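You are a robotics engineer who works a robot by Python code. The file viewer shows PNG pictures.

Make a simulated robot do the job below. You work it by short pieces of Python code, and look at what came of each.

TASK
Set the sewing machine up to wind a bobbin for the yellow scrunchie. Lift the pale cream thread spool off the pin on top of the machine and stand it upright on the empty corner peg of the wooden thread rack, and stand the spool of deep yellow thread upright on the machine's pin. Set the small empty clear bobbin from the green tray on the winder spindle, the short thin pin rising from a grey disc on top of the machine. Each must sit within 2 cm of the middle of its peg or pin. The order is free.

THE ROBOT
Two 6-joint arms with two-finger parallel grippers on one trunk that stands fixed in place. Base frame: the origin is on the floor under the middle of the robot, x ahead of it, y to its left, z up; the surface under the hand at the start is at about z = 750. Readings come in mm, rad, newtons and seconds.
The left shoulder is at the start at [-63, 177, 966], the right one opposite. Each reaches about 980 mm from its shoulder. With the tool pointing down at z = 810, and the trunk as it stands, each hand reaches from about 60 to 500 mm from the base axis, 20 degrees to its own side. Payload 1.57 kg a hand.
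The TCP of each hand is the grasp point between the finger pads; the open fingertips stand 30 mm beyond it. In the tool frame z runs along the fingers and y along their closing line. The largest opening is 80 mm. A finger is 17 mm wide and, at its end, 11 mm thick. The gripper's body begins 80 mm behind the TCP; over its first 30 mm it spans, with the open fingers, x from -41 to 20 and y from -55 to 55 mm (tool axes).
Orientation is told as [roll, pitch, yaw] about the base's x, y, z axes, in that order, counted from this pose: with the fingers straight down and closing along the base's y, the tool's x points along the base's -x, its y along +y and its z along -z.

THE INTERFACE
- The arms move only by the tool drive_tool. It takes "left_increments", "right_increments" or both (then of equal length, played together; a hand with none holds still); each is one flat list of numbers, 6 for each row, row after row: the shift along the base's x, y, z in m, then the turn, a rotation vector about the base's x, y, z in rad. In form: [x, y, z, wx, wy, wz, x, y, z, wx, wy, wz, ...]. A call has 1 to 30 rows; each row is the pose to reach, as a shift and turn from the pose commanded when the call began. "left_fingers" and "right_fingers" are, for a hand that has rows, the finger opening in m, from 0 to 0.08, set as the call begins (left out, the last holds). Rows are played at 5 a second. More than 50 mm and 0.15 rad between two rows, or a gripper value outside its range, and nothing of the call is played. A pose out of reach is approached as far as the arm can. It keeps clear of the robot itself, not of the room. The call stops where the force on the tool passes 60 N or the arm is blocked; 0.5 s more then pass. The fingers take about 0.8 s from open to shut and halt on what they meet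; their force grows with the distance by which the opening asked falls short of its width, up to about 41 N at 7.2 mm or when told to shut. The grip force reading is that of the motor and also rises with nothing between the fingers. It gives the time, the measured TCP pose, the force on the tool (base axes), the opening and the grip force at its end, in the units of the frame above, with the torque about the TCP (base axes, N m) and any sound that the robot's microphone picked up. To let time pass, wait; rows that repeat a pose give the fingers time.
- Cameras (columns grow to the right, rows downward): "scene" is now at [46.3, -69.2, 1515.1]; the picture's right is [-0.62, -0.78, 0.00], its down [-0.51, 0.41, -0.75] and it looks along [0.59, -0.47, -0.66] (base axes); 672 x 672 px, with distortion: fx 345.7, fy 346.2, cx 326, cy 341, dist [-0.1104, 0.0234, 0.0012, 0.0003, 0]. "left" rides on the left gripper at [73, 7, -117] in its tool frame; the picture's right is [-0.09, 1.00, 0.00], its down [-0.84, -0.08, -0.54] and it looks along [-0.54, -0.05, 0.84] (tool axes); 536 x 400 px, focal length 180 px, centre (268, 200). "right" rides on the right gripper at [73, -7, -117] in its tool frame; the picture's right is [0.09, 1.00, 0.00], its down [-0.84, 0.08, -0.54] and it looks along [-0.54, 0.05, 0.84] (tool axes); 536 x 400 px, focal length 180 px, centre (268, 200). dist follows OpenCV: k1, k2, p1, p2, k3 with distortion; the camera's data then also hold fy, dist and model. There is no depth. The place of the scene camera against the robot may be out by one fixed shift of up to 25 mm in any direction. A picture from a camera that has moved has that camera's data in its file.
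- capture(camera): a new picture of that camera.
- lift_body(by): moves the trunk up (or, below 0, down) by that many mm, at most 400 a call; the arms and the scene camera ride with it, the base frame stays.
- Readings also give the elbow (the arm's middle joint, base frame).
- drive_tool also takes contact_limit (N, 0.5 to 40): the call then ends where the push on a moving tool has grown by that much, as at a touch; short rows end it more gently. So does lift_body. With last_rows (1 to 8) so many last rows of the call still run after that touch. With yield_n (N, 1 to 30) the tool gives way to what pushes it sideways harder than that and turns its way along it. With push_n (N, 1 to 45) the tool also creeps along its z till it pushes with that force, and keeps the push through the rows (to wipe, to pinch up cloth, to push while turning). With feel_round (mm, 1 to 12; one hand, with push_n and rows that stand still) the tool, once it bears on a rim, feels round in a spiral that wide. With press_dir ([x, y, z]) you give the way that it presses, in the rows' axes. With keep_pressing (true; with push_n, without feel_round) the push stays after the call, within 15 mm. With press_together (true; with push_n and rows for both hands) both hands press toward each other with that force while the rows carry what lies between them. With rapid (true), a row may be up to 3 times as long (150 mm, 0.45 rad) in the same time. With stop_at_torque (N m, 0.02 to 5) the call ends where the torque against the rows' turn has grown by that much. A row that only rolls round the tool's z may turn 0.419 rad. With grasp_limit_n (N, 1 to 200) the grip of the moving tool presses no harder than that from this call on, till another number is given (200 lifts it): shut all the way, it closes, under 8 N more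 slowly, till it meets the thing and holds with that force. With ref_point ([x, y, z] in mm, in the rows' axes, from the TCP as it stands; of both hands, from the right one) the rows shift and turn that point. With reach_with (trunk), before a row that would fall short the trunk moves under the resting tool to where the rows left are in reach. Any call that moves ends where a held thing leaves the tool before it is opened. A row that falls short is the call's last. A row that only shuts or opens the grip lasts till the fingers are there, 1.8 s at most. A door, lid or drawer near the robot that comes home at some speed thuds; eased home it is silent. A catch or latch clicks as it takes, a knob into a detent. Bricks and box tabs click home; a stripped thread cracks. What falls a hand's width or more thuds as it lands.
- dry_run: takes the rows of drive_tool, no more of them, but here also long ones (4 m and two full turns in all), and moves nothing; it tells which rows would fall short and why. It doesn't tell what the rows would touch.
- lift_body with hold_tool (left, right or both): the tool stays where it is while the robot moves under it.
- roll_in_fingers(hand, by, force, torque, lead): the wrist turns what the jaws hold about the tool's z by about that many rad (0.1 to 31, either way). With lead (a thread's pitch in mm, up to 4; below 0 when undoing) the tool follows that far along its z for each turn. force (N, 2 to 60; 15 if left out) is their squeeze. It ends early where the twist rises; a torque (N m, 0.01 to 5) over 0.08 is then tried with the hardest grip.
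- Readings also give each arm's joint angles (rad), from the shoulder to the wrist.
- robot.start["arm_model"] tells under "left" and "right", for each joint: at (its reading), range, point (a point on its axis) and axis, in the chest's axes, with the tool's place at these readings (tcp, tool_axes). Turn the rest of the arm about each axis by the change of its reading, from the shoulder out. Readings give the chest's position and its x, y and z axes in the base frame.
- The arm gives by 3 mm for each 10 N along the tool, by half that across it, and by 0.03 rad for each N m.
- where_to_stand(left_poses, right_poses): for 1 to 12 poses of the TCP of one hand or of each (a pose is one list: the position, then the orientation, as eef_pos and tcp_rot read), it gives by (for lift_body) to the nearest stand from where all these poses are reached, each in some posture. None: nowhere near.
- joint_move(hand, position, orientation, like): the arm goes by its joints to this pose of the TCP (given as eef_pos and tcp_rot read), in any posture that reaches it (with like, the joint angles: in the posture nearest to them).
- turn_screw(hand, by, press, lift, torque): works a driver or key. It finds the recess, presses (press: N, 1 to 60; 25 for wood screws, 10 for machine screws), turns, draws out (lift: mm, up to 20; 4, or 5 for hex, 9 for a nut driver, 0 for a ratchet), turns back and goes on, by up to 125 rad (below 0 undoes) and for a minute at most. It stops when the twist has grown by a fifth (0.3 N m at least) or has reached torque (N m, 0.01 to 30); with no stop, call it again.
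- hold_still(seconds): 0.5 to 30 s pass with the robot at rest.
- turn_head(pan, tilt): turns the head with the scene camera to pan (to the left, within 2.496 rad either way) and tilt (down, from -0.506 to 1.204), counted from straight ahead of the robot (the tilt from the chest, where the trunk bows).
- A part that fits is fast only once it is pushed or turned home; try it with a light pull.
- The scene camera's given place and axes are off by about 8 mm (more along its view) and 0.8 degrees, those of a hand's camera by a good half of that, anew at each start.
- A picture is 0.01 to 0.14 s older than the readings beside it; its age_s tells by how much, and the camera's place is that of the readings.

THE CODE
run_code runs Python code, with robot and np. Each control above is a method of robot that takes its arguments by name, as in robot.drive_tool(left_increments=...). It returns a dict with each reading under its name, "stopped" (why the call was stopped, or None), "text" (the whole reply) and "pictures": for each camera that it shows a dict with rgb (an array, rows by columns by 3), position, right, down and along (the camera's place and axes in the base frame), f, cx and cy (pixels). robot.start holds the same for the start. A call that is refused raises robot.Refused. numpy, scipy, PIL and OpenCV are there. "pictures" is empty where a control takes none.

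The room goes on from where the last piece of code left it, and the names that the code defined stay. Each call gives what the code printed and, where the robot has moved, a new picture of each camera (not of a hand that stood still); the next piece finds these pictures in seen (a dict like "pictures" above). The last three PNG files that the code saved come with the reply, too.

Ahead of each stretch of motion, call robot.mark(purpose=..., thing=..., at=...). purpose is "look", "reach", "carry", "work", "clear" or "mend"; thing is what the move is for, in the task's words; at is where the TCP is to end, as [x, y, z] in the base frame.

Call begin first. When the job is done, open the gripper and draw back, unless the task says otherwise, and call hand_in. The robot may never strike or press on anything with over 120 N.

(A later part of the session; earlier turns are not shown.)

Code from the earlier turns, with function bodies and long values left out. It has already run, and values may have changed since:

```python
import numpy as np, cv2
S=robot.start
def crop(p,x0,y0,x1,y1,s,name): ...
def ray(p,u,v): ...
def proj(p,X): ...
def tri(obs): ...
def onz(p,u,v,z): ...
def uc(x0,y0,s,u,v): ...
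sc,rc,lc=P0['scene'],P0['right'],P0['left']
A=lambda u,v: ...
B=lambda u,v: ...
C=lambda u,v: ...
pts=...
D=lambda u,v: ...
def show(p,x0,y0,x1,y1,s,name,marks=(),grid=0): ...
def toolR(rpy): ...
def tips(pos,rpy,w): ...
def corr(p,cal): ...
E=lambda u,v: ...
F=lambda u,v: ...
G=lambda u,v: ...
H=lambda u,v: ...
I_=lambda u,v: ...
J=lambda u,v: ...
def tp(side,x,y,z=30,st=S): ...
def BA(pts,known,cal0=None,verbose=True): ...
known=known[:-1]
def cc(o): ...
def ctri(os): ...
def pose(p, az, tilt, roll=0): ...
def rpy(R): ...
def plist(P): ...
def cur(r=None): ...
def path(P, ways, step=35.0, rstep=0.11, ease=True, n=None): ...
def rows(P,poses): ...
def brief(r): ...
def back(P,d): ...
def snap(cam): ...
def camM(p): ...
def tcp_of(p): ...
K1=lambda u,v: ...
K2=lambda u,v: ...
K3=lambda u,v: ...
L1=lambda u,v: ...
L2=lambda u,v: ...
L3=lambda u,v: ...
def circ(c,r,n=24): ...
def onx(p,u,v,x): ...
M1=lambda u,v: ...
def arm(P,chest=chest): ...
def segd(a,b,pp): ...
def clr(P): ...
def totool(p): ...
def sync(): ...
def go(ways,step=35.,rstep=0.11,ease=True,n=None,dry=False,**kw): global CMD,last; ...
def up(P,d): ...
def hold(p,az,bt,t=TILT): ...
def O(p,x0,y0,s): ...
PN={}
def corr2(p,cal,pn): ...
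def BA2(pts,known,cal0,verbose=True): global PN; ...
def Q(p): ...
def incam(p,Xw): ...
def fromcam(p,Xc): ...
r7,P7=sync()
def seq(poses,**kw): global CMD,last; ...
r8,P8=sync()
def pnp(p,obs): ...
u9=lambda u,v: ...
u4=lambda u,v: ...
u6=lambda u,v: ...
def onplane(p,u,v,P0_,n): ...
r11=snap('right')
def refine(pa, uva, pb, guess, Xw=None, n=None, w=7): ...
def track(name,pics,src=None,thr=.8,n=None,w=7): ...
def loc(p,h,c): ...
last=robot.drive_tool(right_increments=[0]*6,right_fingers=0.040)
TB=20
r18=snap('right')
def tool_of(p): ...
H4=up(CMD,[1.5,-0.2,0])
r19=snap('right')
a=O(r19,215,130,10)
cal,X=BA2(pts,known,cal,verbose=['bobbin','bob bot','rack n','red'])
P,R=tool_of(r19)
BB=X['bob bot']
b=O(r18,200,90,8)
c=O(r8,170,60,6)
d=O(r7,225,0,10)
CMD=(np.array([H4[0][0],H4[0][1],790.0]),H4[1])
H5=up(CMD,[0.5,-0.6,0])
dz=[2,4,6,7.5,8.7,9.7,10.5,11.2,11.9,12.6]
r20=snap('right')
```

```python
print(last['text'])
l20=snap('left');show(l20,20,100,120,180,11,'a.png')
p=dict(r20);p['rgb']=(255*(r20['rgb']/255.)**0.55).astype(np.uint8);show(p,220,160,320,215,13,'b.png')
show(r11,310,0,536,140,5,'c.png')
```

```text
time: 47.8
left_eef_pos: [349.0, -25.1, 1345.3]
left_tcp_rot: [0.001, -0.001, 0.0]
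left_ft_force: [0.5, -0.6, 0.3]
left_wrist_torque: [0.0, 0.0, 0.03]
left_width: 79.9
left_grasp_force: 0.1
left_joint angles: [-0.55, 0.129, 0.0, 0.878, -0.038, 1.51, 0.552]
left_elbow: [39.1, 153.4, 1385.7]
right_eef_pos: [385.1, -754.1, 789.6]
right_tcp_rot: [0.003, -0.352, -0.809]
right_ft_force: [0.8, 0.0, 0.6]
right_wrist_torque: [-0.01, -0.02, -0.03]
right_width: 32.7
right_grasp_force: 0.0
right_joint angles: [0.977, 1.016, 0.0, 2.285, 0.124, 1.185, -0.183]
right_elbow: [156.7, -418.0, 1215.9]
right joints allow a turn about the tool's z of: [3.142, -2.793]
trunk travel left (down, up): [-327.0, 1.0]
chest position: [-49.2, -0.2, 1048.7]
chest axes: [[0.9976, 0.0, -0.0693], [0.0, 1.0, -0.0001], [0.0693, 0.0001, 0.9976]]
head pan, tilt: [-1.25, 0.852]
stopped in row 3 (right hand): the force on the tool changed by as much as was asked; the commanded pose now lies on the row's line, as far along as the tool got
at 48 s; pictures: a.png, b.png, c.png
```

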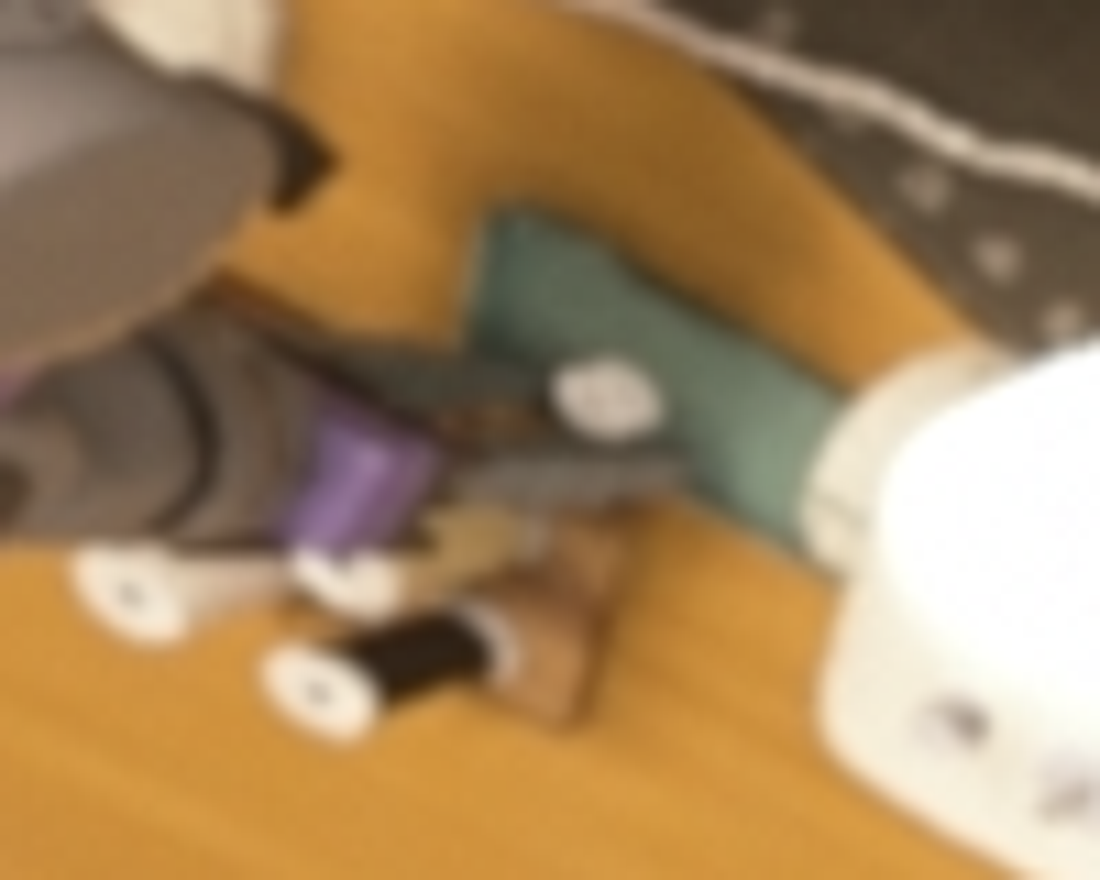

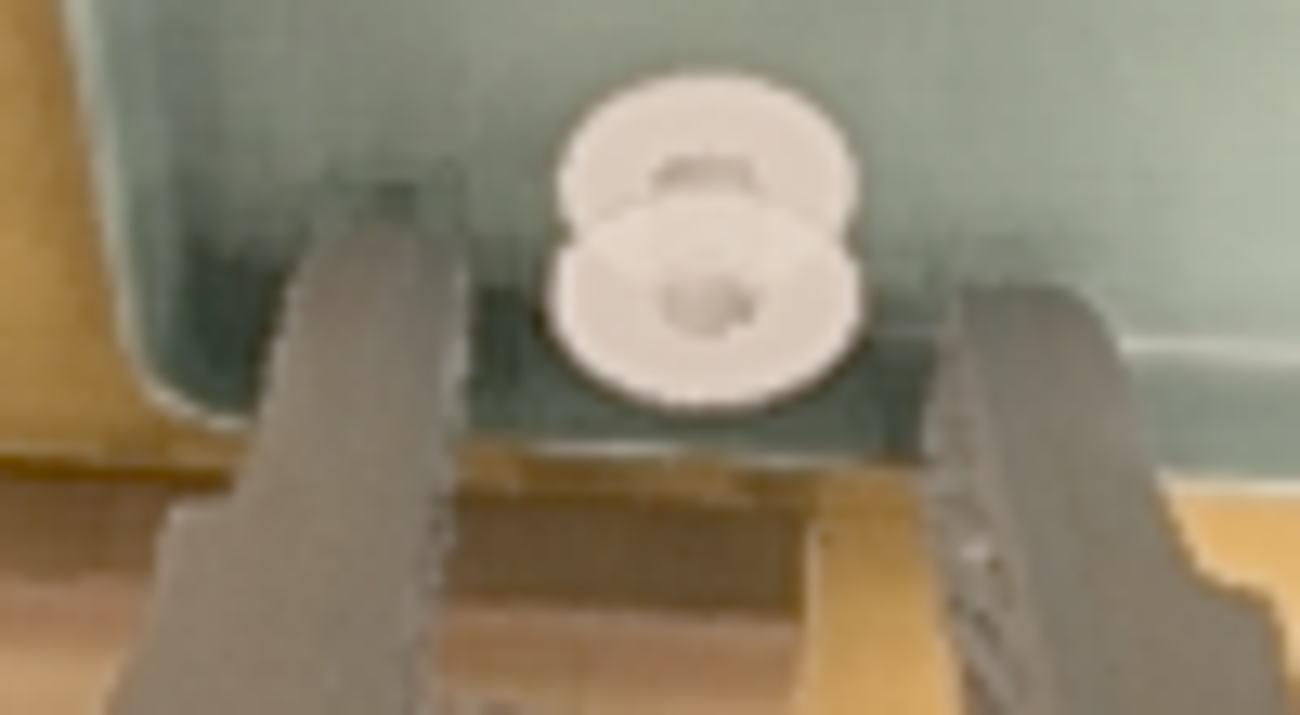

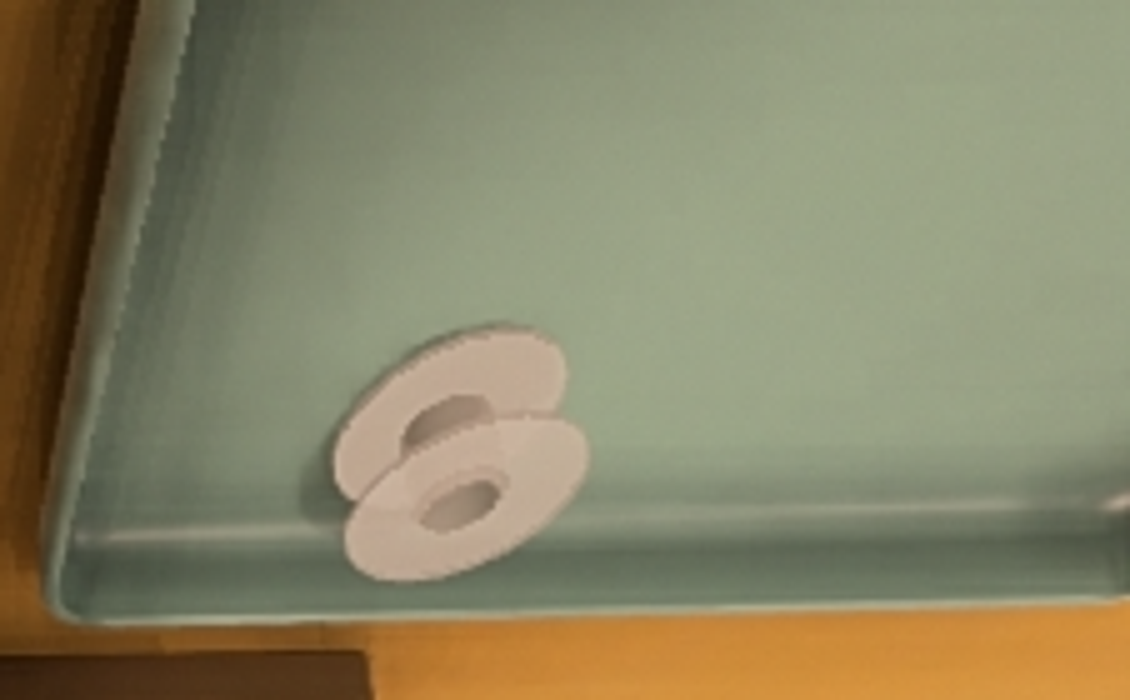

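```python
q=corr(l20,cal);P,R=tool_of(r19)
mk=[P+R@np.array([x,y,z]) for x in(-8.5,8.5) for y in(-27,-16,16,27) for z in(30,)]
show(q,55,120,100,170,22,'a.png',mk+[X['bobbin'],X['black top'],X['cream2'],X['rack n']])
show(q,55,120,100,170,22,'b.png')
```

```text
at 48 s; pictures: a.png, b.png
```

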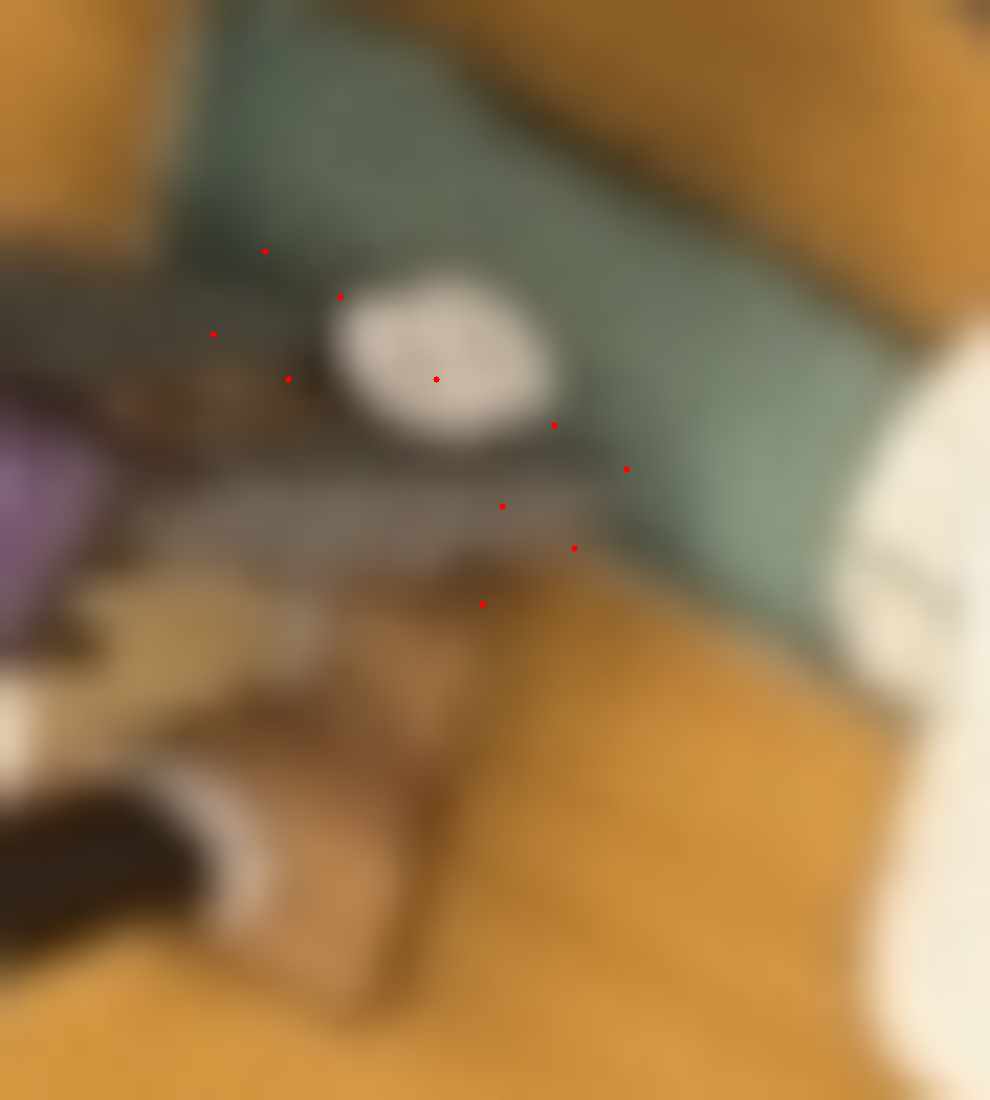

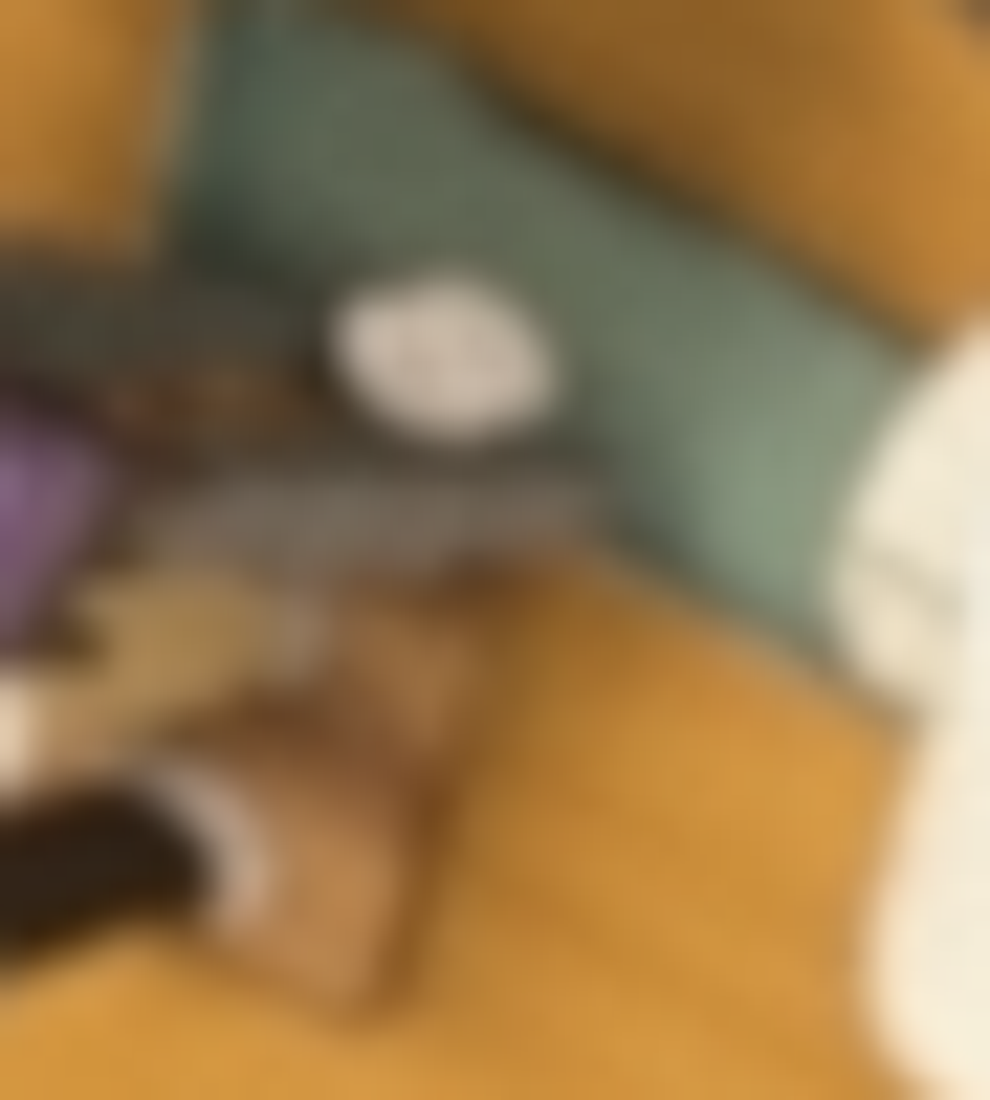

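```python
CMD=(np.array([H4[0][0]+0.1,H4[0][1]-0.1,789.8]),H4[1])
fw=np.array([np.cos(np.radians(-46)),np.sin(np.radians(-46)),0]);lf=np.array([-fw[1],fw[0],0])
H6=up(CMD,-3.5*fw+0.6*lf)
robot.mark(purpose='mend',thing='small empty clear bobbin',at=up(H6,-11)[0].tolist())
dz=[-1.5,-1.5,0,2,4,6,7.5,8.7,9.7,10.5,11.2,11.9,12.6]
seq([up(H6,-d) for d in dz],contact_limit=3,right_fingers=0.0265)
print(H6[0][2]-cur()[0][2])
r21=snap('right');show(r21,215,130,335,230,10,'a.png')
```

```text
stopped stopped in row 7 (right hand): the force on the tool changed by as much as was asked; the commanded pose now lies on the row's line, as far along as the tool got | time 49.8 | right_eef_pos [382.5, -753.0, 785.7] | right_tcp_rot [0.003, -0.353, -0.81] | right_ft_force [0.5, -0.3, -0.6] | right_wrist_torque [0.0, 0.02, 0.0] | right_width 26.6 | right_grasp_force 0.1 | right_joint angles [0.976, 1.021, 0.0, 2.299, 0.124, 1.183, -0.182] | right_elbow [154.5, -419.3, 1212.9] | chest position [-49.1, -0.2, 1048.7] | 
time: 49.8
4.099999999999909
at 50 s; pictures: scene, right, a.png
```

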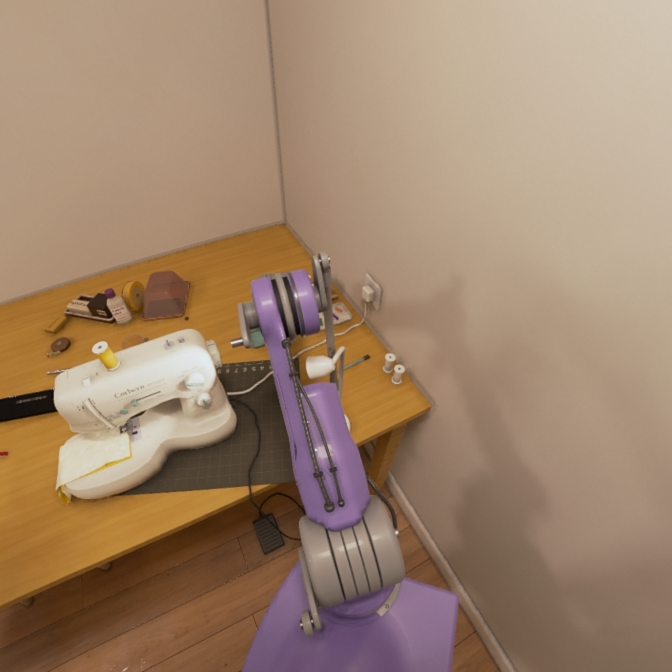

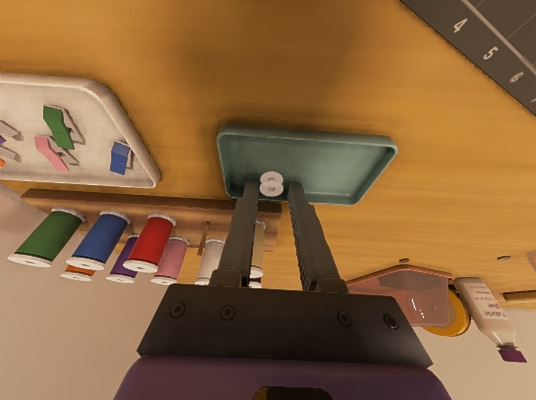

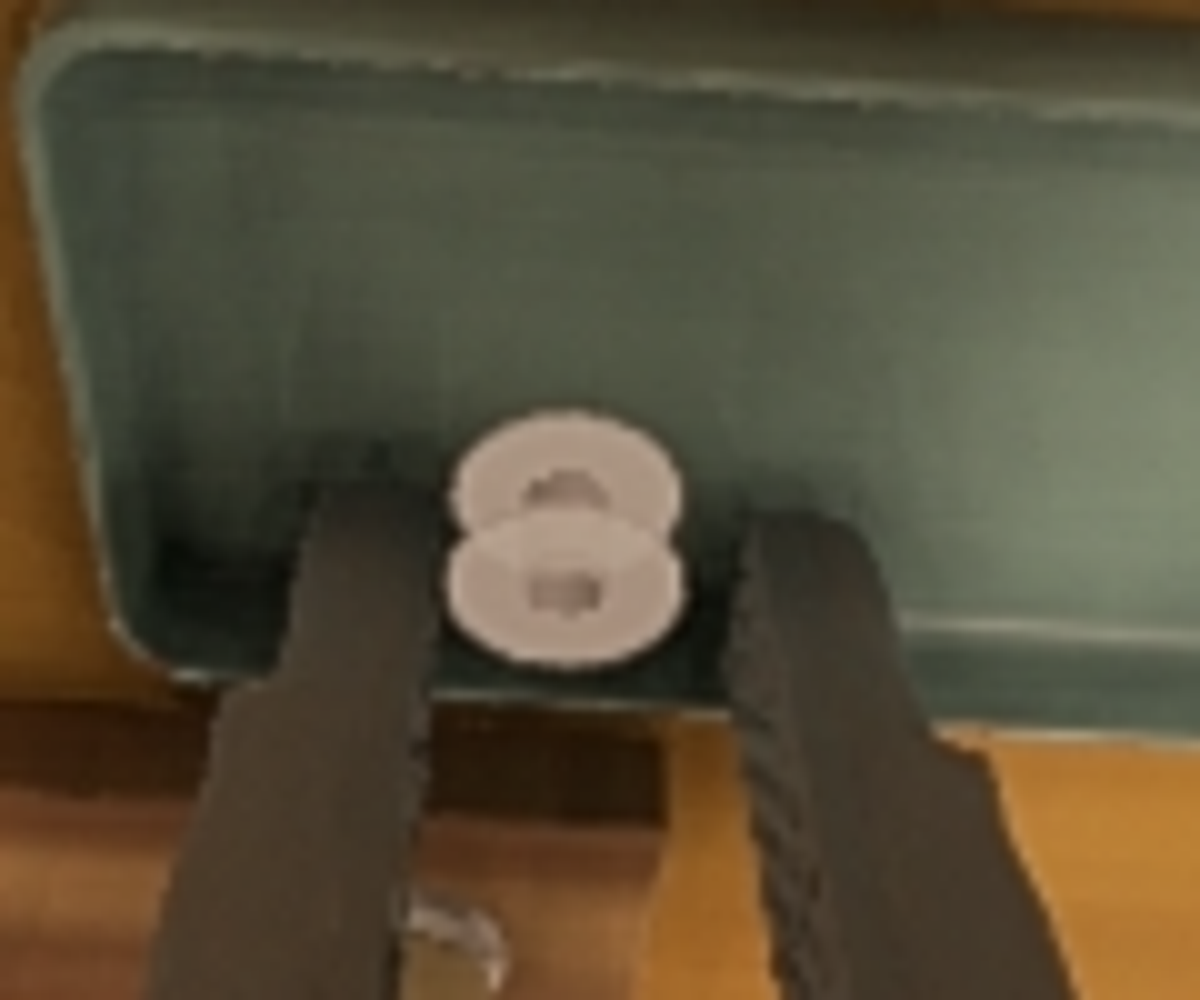

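```python
CMD=(np.array([H6[0][0],H6[0][1],785.5]),H6[1])
GB2=up(CMD,-1.8*lf+[0,0,0.5])
robot.mark(purpose='reach',thing='small empty clear bobbin',at=GB2[0].tolist())
seq([GB2,GB2],right_fingers=0.0,grasp_limit_n=12)
r22=snap('right');show(r22,215,130,335,230,10,'a.png')
```

```text
stopped None | time 50.6 | right_eef_pos [382.7, -752.5, 784.8] | right_tcp_rot [0.003, -0.353, -0.81] | right_ft_force [-0.2, 0.5, 0.1] | right_wrist_torque [0.0, -0.01, 0.02] | right_width 19.9 | right_grasp_force 9.2 | right_joint angles [0.977, 1.021, 0.0, 2.299, 0.124, 1.185, -0.183] | right_elbow [154.5, -419.3, 1212.9] | chest position [-49.0, -0.2, 1048.8] | 
time: 50.6
at 51 s; pictures: scene, right, a.png
```

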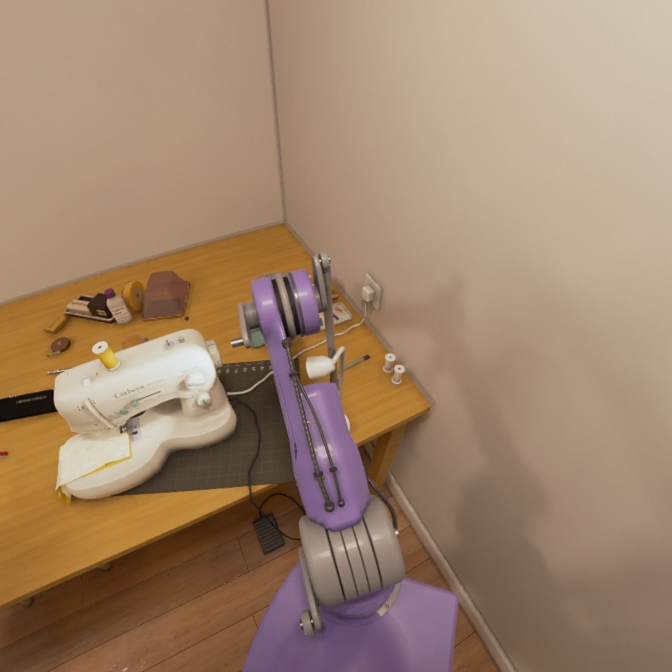

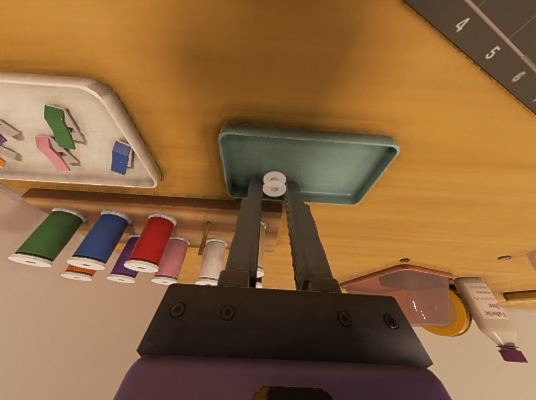

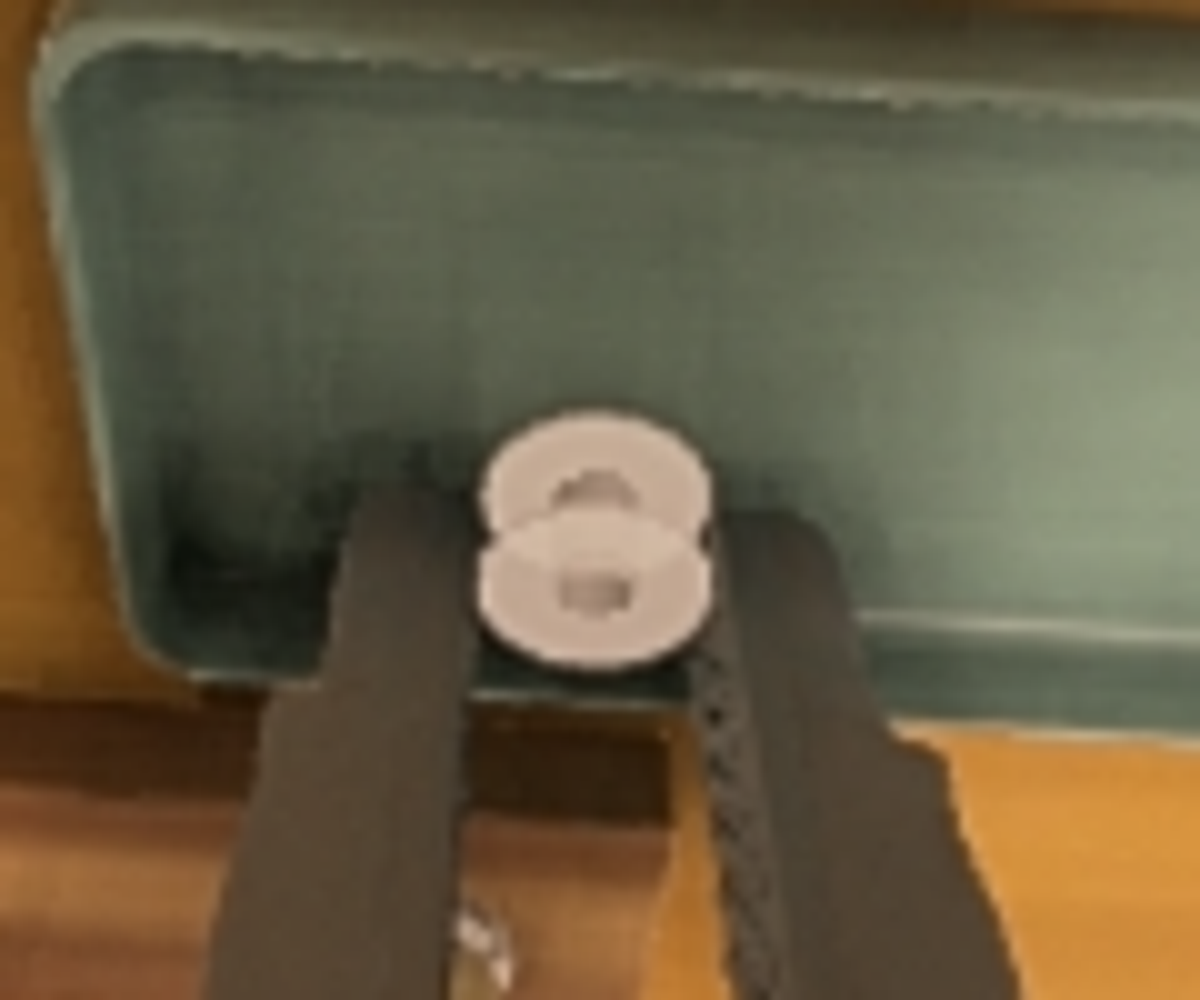

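```python
rt=totool(rc);lt=totool(lc);print(rt['position'],lt['position'])
for nm,q,uvs in(('r',rt,[uc(100,160,4,283,495),uc(100,160,4,1178,546)]),('l',lt,[(137,297),(411,283)])):
    for uv in uvs: print(nm,onx(q,*uv,20),onz(q,*uv,-80))
Ps,Rs=cur(S);qs=Q(sc)
def sct(uv,n,d0):
    o,d=ray(qs,*uc(360,170,7,*uv));o=Rs.T@(o-Ps);d=Rs.T@d;n=np.array(n,float);return (o+d*(d0-o@n)/(d@n)).round(1)
print('body corners',sct((412,221),[1,0,0],20),sct((716,132),[1,0,0],20))
print('finger',sct((230,838),[0,1,0],49),sct((166,803),[0,1,0],49),sct((265,264),[0,1,0],54),sct((218,247),[0,1,0],54),sct((248,657),[0,1,0],53),sct((170,620),[0,1,0],53))
print('depth of bobbin bottom r19',incam(r19,X['bob bot']),'r8',incam(r8,X['bob bot']),incam(r8,X['bobbin']))
show(r22,120,260,440,380,4,'a.png');show(l20,80,260,480,400,3,'b.png')
```

```text
[  78.19177349  -10.51610773 -114.28726873] [  68.25130045   -8.08938444 -107.56948941]
r [ 20.  -38.2 -79.2] [ 21.3 -37.6 -80. ]
r [ 20.   38.5 -79. ] [ 21.6  37.2 -80. ]
l [ 20.  -36.5 -82.9] [ 14.3 -39.9 -80. ]
l [ 20.   41.8 -74.4] [ 28.2  33.4 -80. ]
body corners [ 20.   42.9 -81.4] [ 20.  -36.8 -81.4]
finger [ 6.2 49.  30.9] [-9.5 49.  31.2] [  2.2  54.  -72. ] [ -7.4  54.  -72. ] [ 8.  53.  -7.1] [-9.9 53.  -6.6]
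depth of bobbin bottom r19 [  5.59466782 -24.98973308 169.62327263] r8 [ 15.38768365 -65.59936322 108.17883638] [ 14.409209   -54.18940624 103.9856092 ]
at 51 s; pictures: a.png, b.png
```

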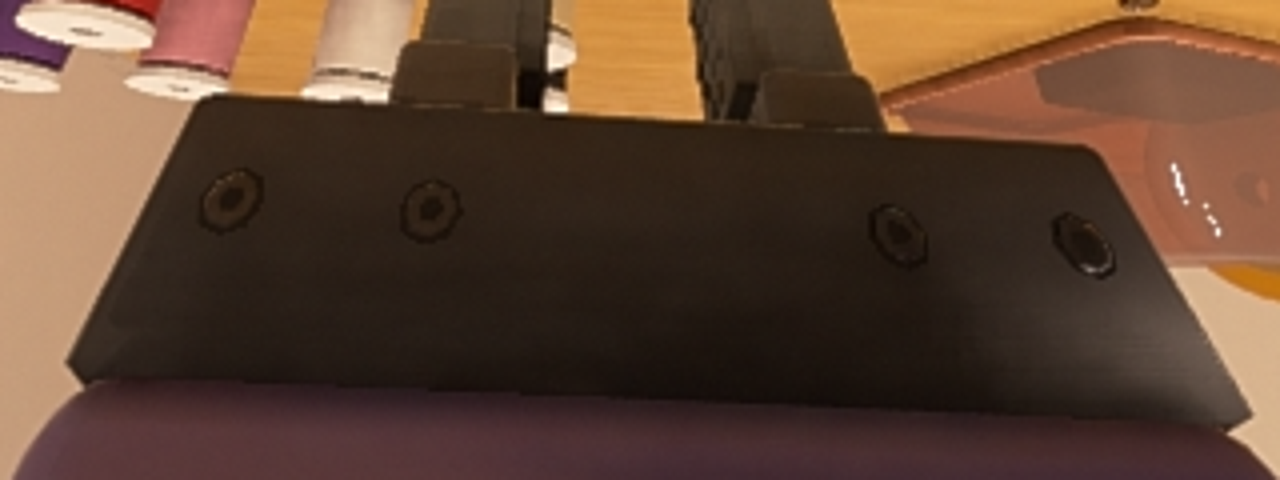

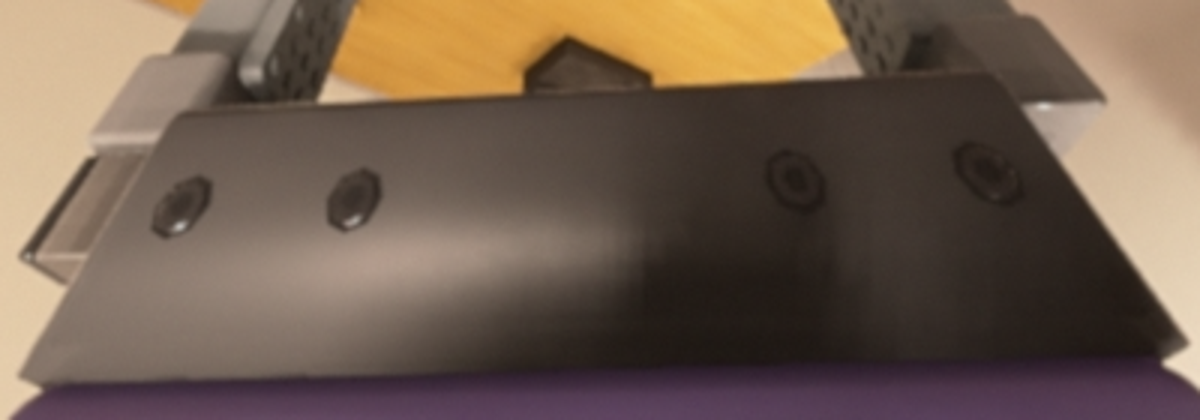

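```python
nm={id(globals()[k]):k for k in ['sc','rc','lc','s1','r1','r3','r5','r6','r7','r8','r10','r14','r15','r18','r19']}
for i,v in PN.items(): print(nm.get(i),v.round(1))
import itertools
for key in('bobbin','bob bot','rack n','yellow top','spindle base'):
    ob=[o for o in pts[key] if o[0]['cam']=='right' and o[0] is not rc]
    for o1,o2 in itertools.combinations(ob,2):
        ang=np.degrees(np.arccos(ray(*cc(o1))[1]@ray(*cc(o2))[1]))
        if ang>9: print(key,nm[id(o1[0])],nm[id(o2[0])],round(ang),ctri([o1,o2]))
```

```text
sc [ 0.   0.2 -0.1 -0.7  1.1  1. ]
rc [ 0.4  0.2 -2.  -0.1 -3.6 -0.3]
lc [ 0.1 -0.1 -0.2 -1.4  0.7 -1.6]
r1 [-0.7  0.7  0.3  0.7 -2.7  1.1]
r3 [-0.8 -0.3 -0.8  1.   1.5 -0.4]
r5 [ 1.2 -0.   0.3 -0.5  0.4  0.1]
r14 [ 0.2 -0.3  0.5  0.1 -0.4  0.3]
r15 [-0.3  0.1  1.2 -0.4  1.2 -0.3]
r6 [ 0.2  0.   0.7 -0.2  1.8 -0.2]
r7 [-0.3 -0.7  0.4  1.5  1.1 -1.1]
r8 [ 1.4 -0.4 -1.5  1.2 -1.2  2.1]
r10 [-0.3 -0.  -0.4 -0.9  0.3 -3.6]
r18 [ 0.9  0.2 -1.3 -0.7 -0.1  0.3]
r19 [-0.7 -0.1  0.3 -0.1 -0.5  1.8]
s1 [-0.  -0.1  0.1  1.5 -1.3 -0.8]
bobbin r8 r7 16 (array([ 386.5, -758. ,  762.8]), [1.0, 1.0])
bobbin r8 r10 20 (array([ 383.6, -756.3,  765.7]), [0.2, 0.2])
bobbin r7 r10 24 (array([ 387.8, -757.9,  761.3]), [0.1, 0.1])
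bobbin r7 r18 12 (array([ 389.1, -760.3,  757. ]), [0.6, 0.6])
bobbin r7 r19 19 (array([ 388.3, -758.1,  760.3]), [0.3, 0.3])
bobbin r10 r18 16 (array([ 383.5, -756.2,  765.7]), [0.0, 0.0])
bobbin r10 r19 16 (array([ 388.8, -758.1,  760.1]), [0.1, 0.1])
bob bot r8 r7 15 (array([ 386.8, -758.1,  751.4]), [1.0, 1.0])
bob bot r7 r18 12 (array([ 389.7, -760.5,  744.6]), [0.5, 0.5])
bob bot r7 r19 18 (array([ 389.1, -758.8,  747.2]), [0.3, 0.3])
rack n r7 r6 9 (array([ 421.4, -775.8,  764.7]), [0.2, 0.2])
rack n r7 r8 16 (array([ 424.1, -779.4,  759.3]), [0.6, 0.6])
rack n r7 r18 9 (array([ 427.7, -781.9,  754. ]), [0.1, 0.1])
rack n r7 r19 16 (array([ 426.6, -779.9,  756.4]), [0.6, 0.6])
rack n r6 r8 26 (array([ 422.6, -778. ,  760.7]), [0.7, 0.7])
rack n r6 r18 19 (array([ 423.7, -778.6,  758.6]), [0.3, 0.3])
rack n r6 r19 26 (array([ 423.9, -777.7,  758.8]), [0.5, 0.5])
yellow top r6 r7 14 (array([ 381.8, -851.9,  819.3]), [0.5, 0.5])
yellow top r6 r8 33 (array([ 382.3, -854.5,  817. ]), [0.2, 0.2])
yellow top r6 r10 30 (array([ 382.2, -854.2,  816.9]), [0.3, 0.3])
yellow top r7 r8 19 (array([ 383.5, -856.6,  816.5]), [0.3, 0.3])
yellow top r7 r10 22 (array([ 383.7, -855.9,  816.3]), [0.5, 0.5])
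yellow top r8 r10 24 (array([ 382.1, -853.5,  817. ]), [0.1, 0.1])
spindle base r1 r3 13 (array([ 437.7, -415.5, 1031.8]), [0.5, 0.5])
spindle base r1 r5 13 (array([ 437. , -416.5, 1032. ]), [1.2, 1.2])
spindle base r1 r14 13 (array([ 437.9, -417. , 1030.8]), [0.8, 0.8])
spindle base r1 r15 12 (array([ 435. , -413.4, 1034.6]), [0.5, 0.5])
spindle base r3 r5 18 (array([ 438.6, -418.8, 1030.1]), [1.1, 1.1])
spindle base r3 r14 17 (array([ 438.5, -417.7, 1030.7]), [0.7, 0.7])
spindle base r3 r15 15 (array([ 436.9, -415.4, 1032.5]), [1.0, 1.0])
at 51 s; pictures: none, as the robot has not moved
```

```python
Bb=np.array([7.2,0,30.]);SPT=X['spindle top'].copy();SPX=(X['spindle top']+X['spindle base'])/2
HS=hold([SPX[0],SPX[1],1044.4+26],42,Bb,TB)
w0=up(CMD,30);w1=hold([392,-735,880],-40,Bb,TB);w2=hold([430,-580,1090],0,Bb,TB);w3=up(HS,[0,-20,22])
go([w1,w2,w3,HS],step=40,dry=True)
robot.mark(purpose='carry',thing='small empty clear bobbin',at=HS[0].tolist())
go([w0],step=12)
r23=snap('right');show(r23,215,130,335,230,10,'a.png')
```

```text
22 every row is in reach
lamp [(104, 95, 202), (115, 104, 202), (126, 114, 203), (136, 126, 208), (146, 138, 211), (158, 150, 207), (169, 164, 208), (179, 180, 214), (188, 198, 225), (196, 218, 241), (202, 239, 262), (207, 258, 285), (210, 263, 289), (213, 265, 288), (215, 266, 288), (217, 268, 289), (218, 270, 290), (219, 271, 291), (220, 273, 293), (221, 274, 295), (222, 273, 292), (224, 264, 277)]
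stopped None | time 51.7 | right_eef_pos [382.1, -752.8, 815.6] | right_tcp_rot [0.003, -0.352, -0.811] | right_ft_force [-0.1, 0.3, -0.8] | right_wrist_torque [0.0, -0.02, 0.0] | right_width 19.8 | right_grasp_force 9.0 | right_joint angles [0.981, 0.96, 0.0, 2.248, 0.126, 1.185, -0.187] | right_elbow [150.6, -408.5, 1234.1] | chest position [-49.1, -0.2, 1048.8] |
at 52 s; pictures: scene, right, a.png
```

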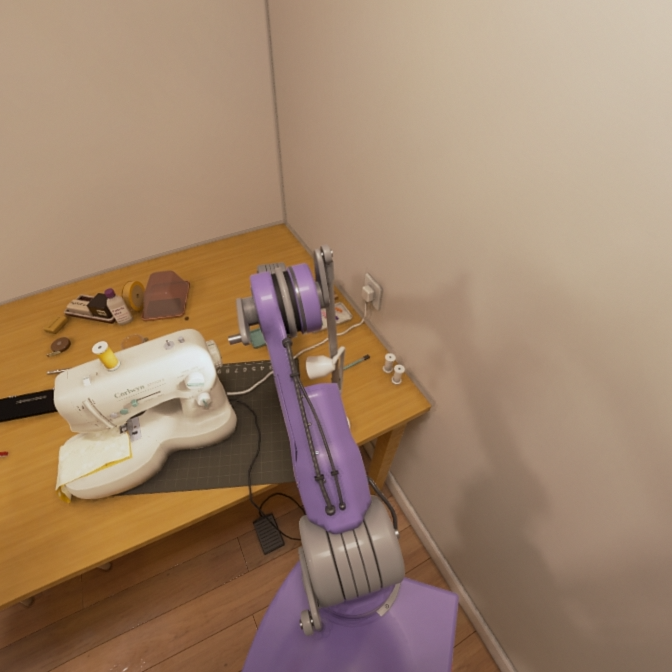

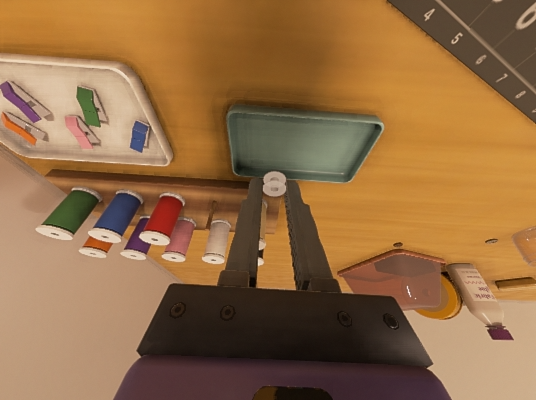

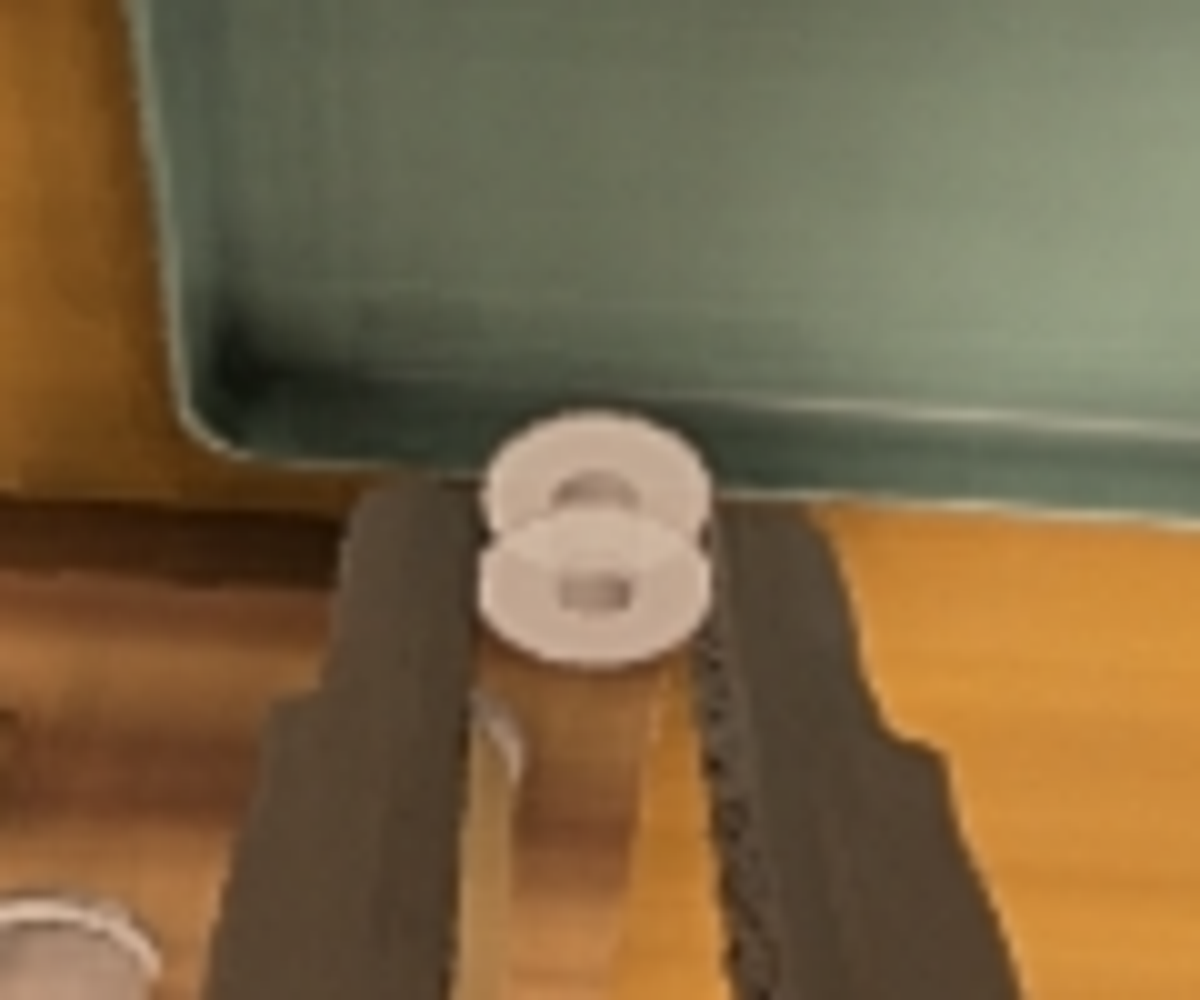

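```python
go([w1,w2,w3,HS],step=40)
r24=snap('right');s24=snap('scene');l24=snap('left')
show(r24,215,110,335,230,9,'a.png');show(s24,140,305,200,365,16,'b.png')
u,v=proj(corr(l24,cal),SPX+[0,0,15]);u,v=int(u),int(v);print(u,v);show(l24,u-25,v-25,u+25,v+25,18,'c.png')
```

```text
stopped None | time 56.5 | right_eef_pos [438.0, -418.6, 1099.2] | right_tcp_rot [0.002, -0.347, 0.735] | right_ft_force [-0.2, 0.4, 0.4] | right_wrist_torque [0.01, 0.0, 0.0] | right_width 19.8 | right_grasp_force 9.3 | right_joint angles [0.651, 0.201, 0.0, 1.73, 0.386, 1.457, -1.414] | right_elbow [59.8, -216.5, 1379.1] | chest position [-49.1, -0.4, 1048.8] | 
112 175
at 56 s; pictures: scene, right, a.png, b.png, c.png
```

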